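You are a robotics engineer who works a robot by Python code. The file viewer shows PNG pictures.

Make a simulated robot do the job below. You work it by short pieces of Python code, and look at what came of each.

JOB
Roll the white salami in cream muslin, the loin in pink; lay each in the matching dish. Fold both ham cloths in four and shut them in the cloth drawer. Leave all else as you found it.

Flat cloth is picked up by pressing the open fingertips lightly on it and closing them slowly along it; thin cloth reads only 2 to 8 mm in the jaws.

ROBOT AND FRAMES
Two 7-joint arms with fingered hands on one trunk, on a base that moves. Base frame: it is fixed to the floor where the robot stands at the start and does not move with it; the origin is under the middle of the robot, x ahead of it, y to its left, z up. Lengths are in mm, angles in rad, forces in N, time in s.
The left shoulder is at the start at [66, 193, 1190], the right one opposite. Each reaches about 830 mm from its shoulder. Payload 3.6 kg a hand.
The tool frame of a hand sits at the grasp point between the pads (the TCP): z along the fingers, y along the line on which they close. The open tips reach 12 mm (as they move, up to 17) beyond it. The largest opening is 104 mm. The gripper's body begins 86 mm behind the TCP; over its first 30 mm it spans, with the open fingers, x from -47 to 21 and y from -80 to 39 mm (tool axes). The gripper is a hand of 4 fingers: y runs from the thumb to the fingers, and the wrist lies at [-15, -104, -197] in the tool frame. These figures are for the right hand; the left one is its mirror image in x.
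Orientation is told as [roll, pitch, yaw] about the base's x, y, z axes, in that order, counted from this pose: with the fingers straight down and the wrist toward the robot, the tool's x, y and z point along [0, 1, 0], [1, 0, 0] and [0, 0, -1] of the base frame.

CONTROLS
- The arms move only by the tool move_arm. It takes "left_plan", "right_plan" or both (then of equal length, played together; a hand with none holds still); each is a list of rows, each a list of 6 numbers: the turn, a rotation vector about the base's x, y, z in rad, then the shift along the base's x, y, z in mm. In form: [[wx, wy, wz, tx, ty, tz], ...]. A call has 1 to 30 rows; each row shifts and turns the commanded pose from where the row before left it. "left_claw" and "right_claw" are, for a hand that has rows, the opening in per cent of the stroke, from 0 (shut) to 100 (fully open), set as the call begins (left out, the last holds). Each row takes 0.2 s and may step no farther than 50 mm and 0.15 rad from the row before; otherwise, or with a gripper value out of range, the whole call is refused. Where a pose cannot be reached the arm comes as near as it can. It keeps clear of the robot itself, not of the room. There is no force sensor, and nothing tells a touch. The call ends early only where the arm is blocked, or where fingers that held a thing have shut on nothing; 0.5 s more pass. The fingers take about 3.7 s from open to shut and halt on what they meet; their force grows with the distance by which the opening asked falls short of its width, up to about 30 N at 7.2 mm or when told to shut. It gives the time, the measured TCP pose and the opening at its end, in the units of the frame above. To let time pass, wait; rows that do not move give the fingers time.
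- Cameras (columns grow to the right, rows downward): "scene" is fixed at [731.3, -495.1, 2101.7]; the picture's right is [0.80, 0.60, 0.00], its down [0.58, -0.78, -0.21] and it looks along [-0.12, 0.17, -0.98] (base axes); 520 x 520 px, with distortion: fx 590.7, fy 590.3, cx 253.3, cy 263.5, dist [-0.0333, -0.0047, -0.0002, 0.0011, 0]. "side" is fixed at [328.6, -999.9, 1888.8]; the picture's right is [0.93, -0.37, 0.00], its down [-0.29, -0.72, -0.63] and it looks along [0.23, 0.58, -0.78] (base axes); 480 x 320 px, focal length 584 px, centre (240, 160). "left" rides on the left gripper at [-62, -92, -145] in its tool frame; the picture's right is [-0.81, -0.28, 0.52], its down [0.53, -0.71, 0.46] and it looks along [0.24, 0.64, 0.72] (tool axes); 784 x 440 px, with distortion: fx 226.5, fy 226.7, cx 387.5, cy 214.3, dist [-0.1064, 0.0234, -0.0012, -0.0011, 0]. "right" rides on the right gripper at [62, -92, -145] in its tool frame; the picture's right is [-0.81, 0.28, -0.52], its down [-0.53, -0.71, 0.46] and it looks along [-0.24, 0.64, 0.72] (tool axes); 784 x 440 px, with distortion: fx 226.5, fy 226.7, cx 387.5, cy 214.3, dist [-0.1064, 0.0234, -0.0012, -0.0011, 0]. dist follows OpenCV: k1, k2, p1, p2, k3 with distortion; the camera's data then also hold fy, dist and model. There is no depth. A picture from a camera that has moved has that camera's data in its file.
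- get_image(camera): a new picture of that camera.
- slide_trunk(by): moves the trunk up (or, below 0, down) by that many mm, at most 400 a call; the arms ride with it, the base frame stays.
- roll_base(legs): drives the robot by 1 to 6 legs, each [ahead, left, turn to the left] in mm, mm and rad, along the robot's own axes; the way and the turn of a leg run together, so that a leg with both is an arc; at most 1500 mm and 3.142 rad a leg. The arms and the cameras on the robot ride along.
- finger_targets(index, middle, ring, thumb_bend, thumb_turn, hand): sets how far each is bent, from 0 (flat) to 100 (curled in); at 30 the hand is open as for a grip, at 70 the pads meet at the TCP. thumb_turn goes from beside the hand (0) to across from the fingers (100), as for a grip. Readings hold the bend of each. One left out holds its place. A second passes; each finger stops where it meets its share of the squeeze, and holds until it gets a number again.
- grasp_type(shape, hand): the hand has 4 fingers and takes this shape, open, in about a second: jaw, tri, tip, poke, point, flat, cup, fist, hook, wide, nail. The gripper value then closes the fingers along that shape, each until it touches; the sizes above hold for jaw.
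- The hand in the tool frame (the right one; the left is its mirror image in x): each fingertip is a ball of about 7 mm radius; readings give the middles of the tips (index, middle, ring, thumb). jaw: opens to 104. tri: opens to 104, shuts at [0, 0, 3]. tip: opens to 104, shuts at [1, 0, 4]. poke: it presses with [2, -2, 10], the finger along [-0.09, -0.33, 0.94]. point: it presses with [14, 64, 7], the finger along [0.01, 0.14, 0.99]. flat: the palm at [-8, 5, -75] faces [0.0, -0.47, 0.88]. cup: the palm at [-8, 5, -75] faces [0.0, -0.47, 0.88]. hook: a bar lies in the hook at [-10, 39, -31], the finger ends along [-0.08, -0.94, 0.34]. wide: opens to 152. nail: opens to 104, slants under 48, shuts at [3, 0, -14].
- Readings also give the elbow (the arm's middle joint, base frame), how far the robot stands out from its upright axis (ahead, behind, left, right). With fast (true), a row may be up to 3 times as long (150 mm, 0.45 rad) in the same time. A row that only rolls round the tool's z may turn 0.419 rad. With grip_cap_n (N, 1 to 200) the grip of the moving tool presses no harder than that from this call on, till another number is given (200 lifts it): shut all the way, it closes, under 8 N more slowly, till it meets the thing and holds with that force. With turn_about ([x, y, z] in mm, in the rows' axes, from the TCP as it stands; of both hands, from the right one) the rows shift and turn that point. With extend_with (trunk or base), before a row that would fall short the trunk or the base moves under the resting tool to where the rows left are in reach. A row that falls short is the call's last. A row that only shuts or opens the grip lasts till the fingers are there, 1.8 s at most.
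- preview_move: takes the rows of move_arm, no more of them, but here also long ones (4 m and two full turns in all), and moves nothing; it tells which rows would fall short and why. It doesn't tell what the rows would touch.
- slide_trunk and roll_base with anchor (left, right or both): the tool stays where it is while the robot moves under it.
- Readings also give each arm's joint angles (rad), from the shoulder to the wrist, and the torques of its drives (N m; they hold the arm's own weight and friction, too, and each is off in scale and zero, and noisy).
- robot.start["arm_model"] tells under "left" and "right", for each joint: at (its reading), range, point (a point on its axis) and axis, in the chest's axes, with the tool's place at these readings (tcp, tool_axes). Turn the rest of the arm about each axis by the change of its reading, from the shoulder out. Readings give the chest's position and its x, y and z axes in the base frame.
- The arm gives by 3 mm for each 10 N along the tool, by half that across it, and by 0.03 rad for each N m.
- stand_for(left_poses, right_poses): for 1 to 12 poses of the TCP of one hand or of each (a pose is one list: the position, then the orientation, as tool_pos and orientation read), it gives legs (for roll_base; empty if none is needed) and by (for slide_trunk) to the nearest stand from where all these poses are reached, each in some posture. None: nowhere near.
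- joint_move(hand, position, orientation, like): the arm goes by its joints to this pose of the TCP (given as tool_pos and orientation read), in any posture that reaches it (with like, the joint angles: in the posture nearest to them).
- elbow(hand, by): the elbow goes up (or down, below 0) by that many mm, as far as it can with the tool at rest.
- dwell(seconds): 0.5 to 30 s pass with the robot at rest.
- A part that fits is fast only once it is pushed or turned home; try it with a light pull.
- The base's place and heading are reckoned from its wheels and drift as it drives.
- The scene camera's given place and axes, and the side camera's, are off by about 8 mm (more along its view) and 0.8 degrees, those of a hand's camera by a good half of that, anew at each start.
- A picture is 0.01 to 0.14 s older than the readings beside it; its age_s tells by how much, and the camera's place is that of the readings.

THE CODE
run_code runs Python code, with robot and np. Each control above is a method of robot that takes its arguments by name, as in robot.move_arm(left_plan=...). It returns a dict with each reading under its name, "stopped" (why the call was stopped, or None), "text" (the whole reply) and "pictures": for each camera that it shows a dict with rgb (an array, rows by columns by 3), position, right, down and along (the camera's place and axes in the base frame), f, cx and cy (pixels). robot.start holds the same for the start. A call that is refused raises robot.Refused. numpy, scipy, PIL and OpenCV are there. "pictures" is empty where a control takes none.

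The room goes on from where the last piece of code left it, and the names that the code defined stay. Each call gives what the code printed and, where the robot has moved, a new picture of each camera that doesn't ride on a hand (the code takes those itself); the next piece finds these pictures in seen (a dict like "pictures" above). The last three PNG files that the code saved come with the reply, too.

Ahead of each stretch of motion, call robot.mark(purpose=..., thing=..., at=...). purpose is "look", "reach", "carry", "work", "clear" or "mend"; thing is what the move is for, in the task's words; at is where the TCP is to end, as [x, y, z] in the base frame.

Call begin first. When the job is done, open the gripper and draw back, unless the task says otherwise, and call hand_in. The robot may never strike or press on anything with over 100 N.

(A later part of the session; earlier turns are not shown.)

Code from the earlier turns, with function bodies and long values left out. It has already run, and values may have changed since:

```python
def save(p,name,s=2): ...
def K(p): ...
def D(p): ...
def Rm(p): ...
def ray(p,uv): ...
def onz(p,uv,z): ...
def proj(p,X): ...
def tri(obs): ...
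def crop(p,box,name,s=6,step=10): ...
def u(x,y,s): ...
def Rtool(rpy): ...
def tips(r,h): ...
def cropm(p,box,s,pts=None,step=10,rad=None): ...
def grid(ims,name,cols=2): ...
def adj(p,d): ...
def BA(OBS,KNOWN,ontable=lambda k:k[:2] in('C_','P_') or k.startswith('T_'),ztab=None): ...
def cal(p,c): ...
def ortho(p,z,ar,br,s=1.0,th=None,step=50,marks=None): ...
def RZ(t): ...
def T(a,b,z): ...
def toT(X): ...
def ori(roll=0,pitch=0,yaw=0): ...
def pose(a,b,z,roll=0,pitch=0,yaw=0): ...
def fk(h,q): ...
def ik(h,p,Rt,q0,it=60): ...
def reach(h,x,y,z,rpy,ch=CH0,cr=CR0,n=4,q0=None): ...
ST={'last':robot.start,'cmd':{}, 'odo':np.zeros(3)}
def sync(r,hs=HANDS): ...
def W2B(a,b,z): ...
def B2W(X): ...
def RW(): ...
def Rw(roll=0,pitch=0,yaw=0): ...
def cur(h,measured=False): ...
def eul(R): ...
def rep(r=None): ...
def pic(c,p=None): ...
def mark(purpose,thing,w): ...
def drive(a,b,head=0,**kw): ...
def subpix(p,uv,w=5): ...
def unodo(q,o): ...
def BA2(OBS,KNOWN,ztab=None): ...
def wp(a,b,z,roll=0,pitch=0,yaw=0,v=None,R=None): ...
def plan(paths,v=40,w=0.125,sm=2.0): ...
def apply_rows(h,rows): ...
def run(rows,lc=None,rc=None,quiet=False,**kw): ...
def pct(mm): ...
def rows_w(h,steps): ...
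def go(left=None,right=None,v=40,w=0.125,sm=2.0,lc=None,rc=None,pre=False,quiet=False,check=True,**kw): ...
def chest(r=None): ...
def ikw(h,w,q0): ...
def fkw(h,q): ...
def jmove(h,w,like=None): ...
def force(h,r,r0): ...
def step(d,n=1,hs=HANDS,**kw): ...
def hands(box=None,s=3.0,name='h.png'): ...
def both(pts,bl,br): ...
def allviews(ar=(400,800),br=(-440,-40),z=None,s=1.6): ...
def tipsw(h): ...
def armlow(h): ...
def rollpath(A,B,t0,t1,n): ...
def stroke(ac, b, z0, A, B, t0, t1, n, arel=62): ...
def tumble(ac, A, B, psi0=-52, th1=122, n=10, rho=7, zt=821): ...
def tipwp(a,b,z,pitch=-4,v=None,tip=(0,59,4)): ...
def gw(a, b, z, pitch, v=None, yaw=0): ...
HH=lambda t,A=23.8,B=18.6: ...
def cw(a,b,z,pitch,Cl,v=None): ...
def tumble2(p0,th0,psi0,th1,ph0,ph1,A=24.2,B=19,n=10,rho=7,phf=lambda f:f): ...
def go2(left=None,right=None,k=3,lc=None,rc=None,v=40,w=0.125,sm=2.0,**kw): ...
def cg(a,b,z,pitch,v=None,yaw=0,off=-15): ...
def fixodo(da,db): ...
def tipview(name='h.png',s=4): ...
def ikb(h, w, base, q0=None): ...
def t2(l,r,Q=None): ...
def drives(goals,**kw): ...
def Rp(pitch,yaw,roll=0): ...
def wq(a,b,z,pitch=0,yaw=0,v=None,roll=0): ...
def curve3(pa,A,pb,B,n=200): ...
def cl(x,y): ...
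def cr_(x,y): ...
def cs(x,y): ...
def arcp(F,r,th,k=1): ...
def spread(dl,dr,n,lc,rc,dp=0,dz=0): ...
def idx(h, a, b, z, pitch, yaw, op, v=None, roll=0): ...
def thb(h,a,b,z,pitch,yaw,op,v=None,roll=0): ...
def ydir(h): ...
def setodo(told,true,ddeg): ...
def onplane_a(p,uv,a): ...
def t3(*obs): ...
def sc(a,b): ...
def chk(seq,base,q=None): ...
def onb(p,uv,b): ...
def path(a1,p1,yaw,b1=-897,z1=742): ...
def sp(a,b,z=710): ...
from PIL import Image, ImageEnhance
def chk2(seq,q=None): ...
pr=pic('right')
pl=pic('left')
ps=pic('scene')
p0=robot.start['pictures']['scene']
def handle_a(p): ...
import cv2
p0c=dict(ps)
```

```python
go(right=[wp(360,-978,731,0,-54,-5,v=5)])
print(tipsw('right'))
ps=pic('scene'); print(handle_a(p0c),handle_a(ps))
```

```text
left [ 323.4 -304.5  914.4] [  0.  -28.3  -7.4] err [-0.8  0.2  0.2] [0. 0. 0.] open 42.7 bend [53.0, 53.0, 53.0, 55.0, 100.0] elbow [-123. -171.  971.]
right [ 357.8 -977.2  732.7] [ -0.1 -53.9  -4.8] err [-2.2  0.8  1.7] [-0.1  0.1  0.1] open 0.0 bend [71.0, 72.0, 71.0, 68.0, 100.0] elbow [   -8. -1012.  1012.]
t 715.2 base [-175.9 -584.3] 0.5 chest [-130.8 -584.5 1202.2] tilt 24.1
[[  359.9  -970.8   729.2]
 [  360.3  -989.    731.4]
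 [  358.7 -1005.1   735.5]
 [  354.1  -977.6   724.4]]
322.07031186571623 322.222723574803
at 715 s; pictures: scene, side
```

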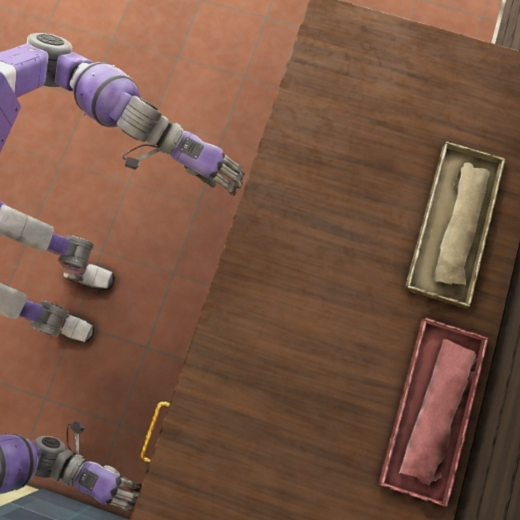

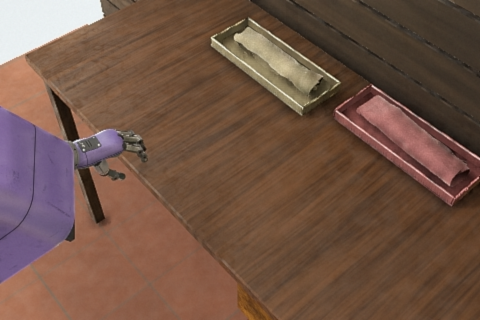

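```python
mark('clear','cloth drawer',(215,-945,800))
go2(right=[wp(320,-978,735,0,-54,-5,v=15), wp(215,-945,800,0,-46,-3,v=22)],left=[wp(315,-305,917,0,-28,-7), wp(270,-315,935,0,-28,-7)],k=3,rc=80,lc=80)
ps=pic('scene'); pd=pic('side'); pr=pic('right'); pl=pic('left')
print(handle_a(p0c),handle_a(ps))
grid([Image.fromarray(p0['rgb']).resize((900,900),Image.LANCZOS),Image.fromarray(ps['rgb']).resize((900,900),Image.LANCZOS)],'g104.png',2)
grid([Image.fromarray(robot.start['pictures']['side']['rgb']).resize((900,600),Image.LANCZOS),Image.fromarray(pd['rgb']).resize((900,600),Image.LANCZOS),Image.fromarray(pl['rgb']).resize((900,505),Image.LANCZOS),Image.fromarray(pr['rgb']).resize((900,505),Image.LANCZOS)],'g105.png',2)
```

```text
11 rows: every row is in reach
left [ 269.7 -314.7  934.7] [ -0.3 -27.8  -6.8] err [-0.3  0.3 -0.3] [-0.2  0.2  0.1] open 82.9 bend [38.0, 38.0, 38.0, 39.0, 99.0] elbow [-168. -170.  979.]
right [ 215.  -944.4  800.5] [ -0.2 -45.8  -2.9] err [-0.   0.6  0.5] [-0.1  0.2  0. ] open 88.0 bend [36.0, 38.0, 38.0, 38.0, 99.0] elbow [  -81. -1077.  1109.]
t 718.3 base [-175.9 -584.3] 0.5 chest [-129.8 -584.6 1202.1] tilt 24.1
322.07031186571623 322.21623407870084
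at 718 s; pictures: scene, side, g104.png, g105.png
```

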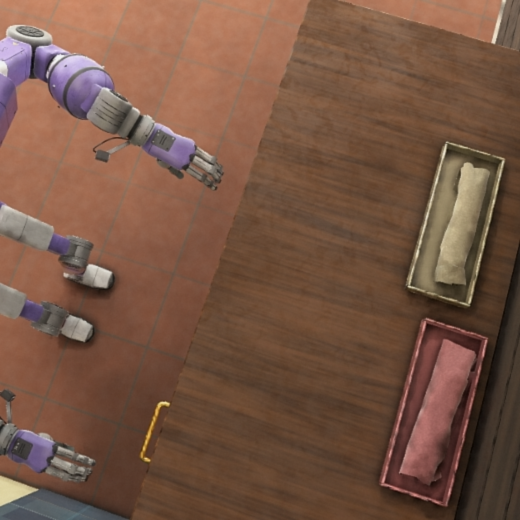

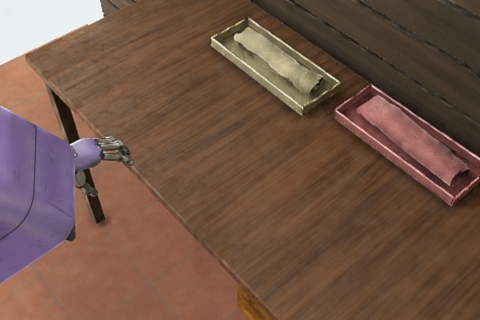

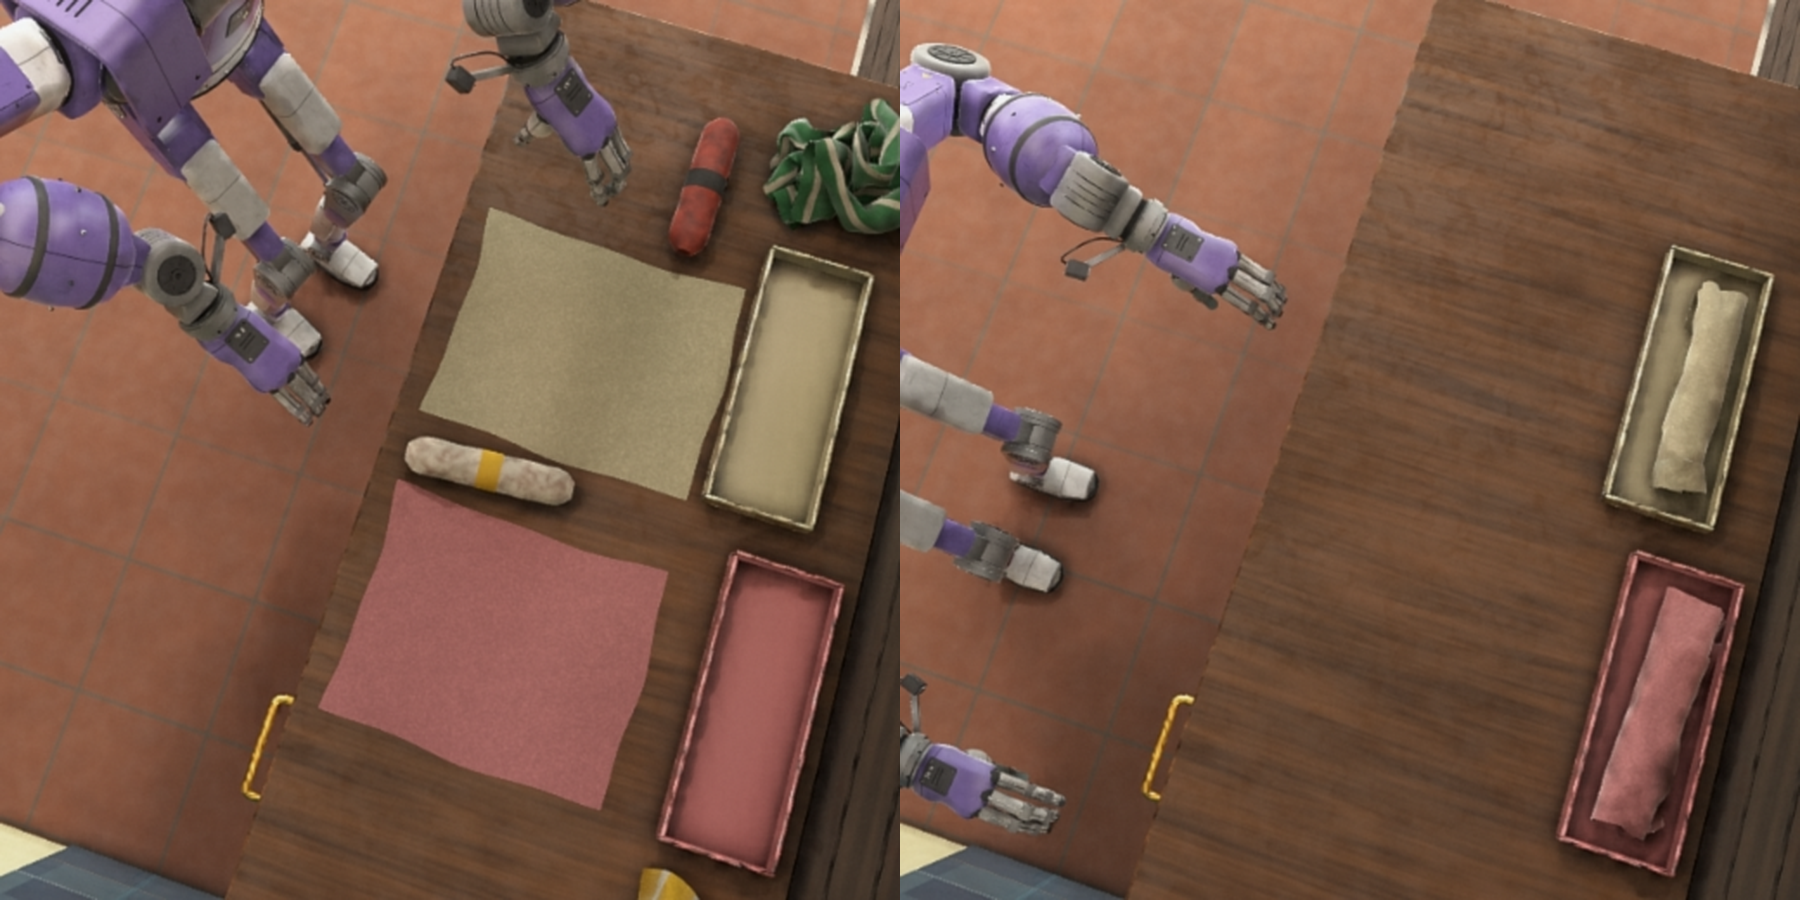

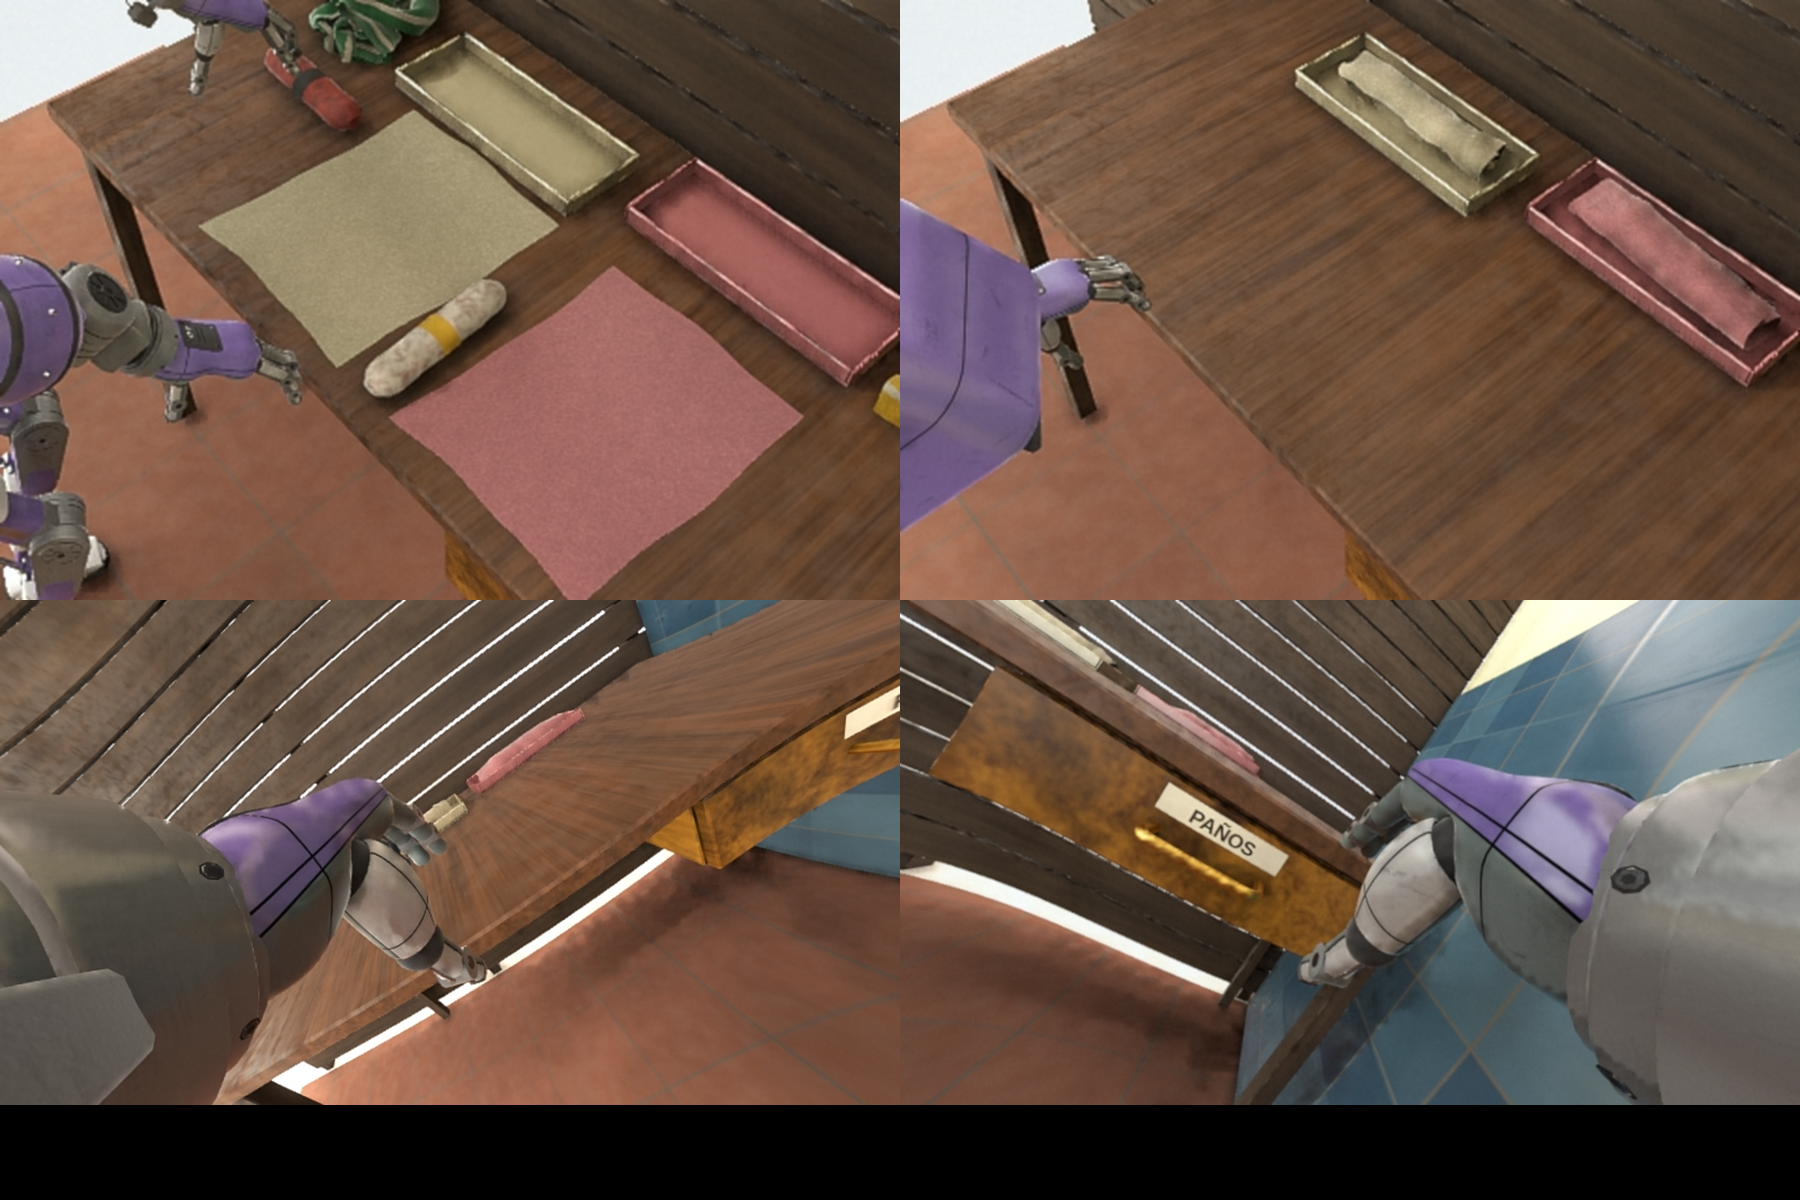

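Request:
hand_in()

```text
Handed in.
```

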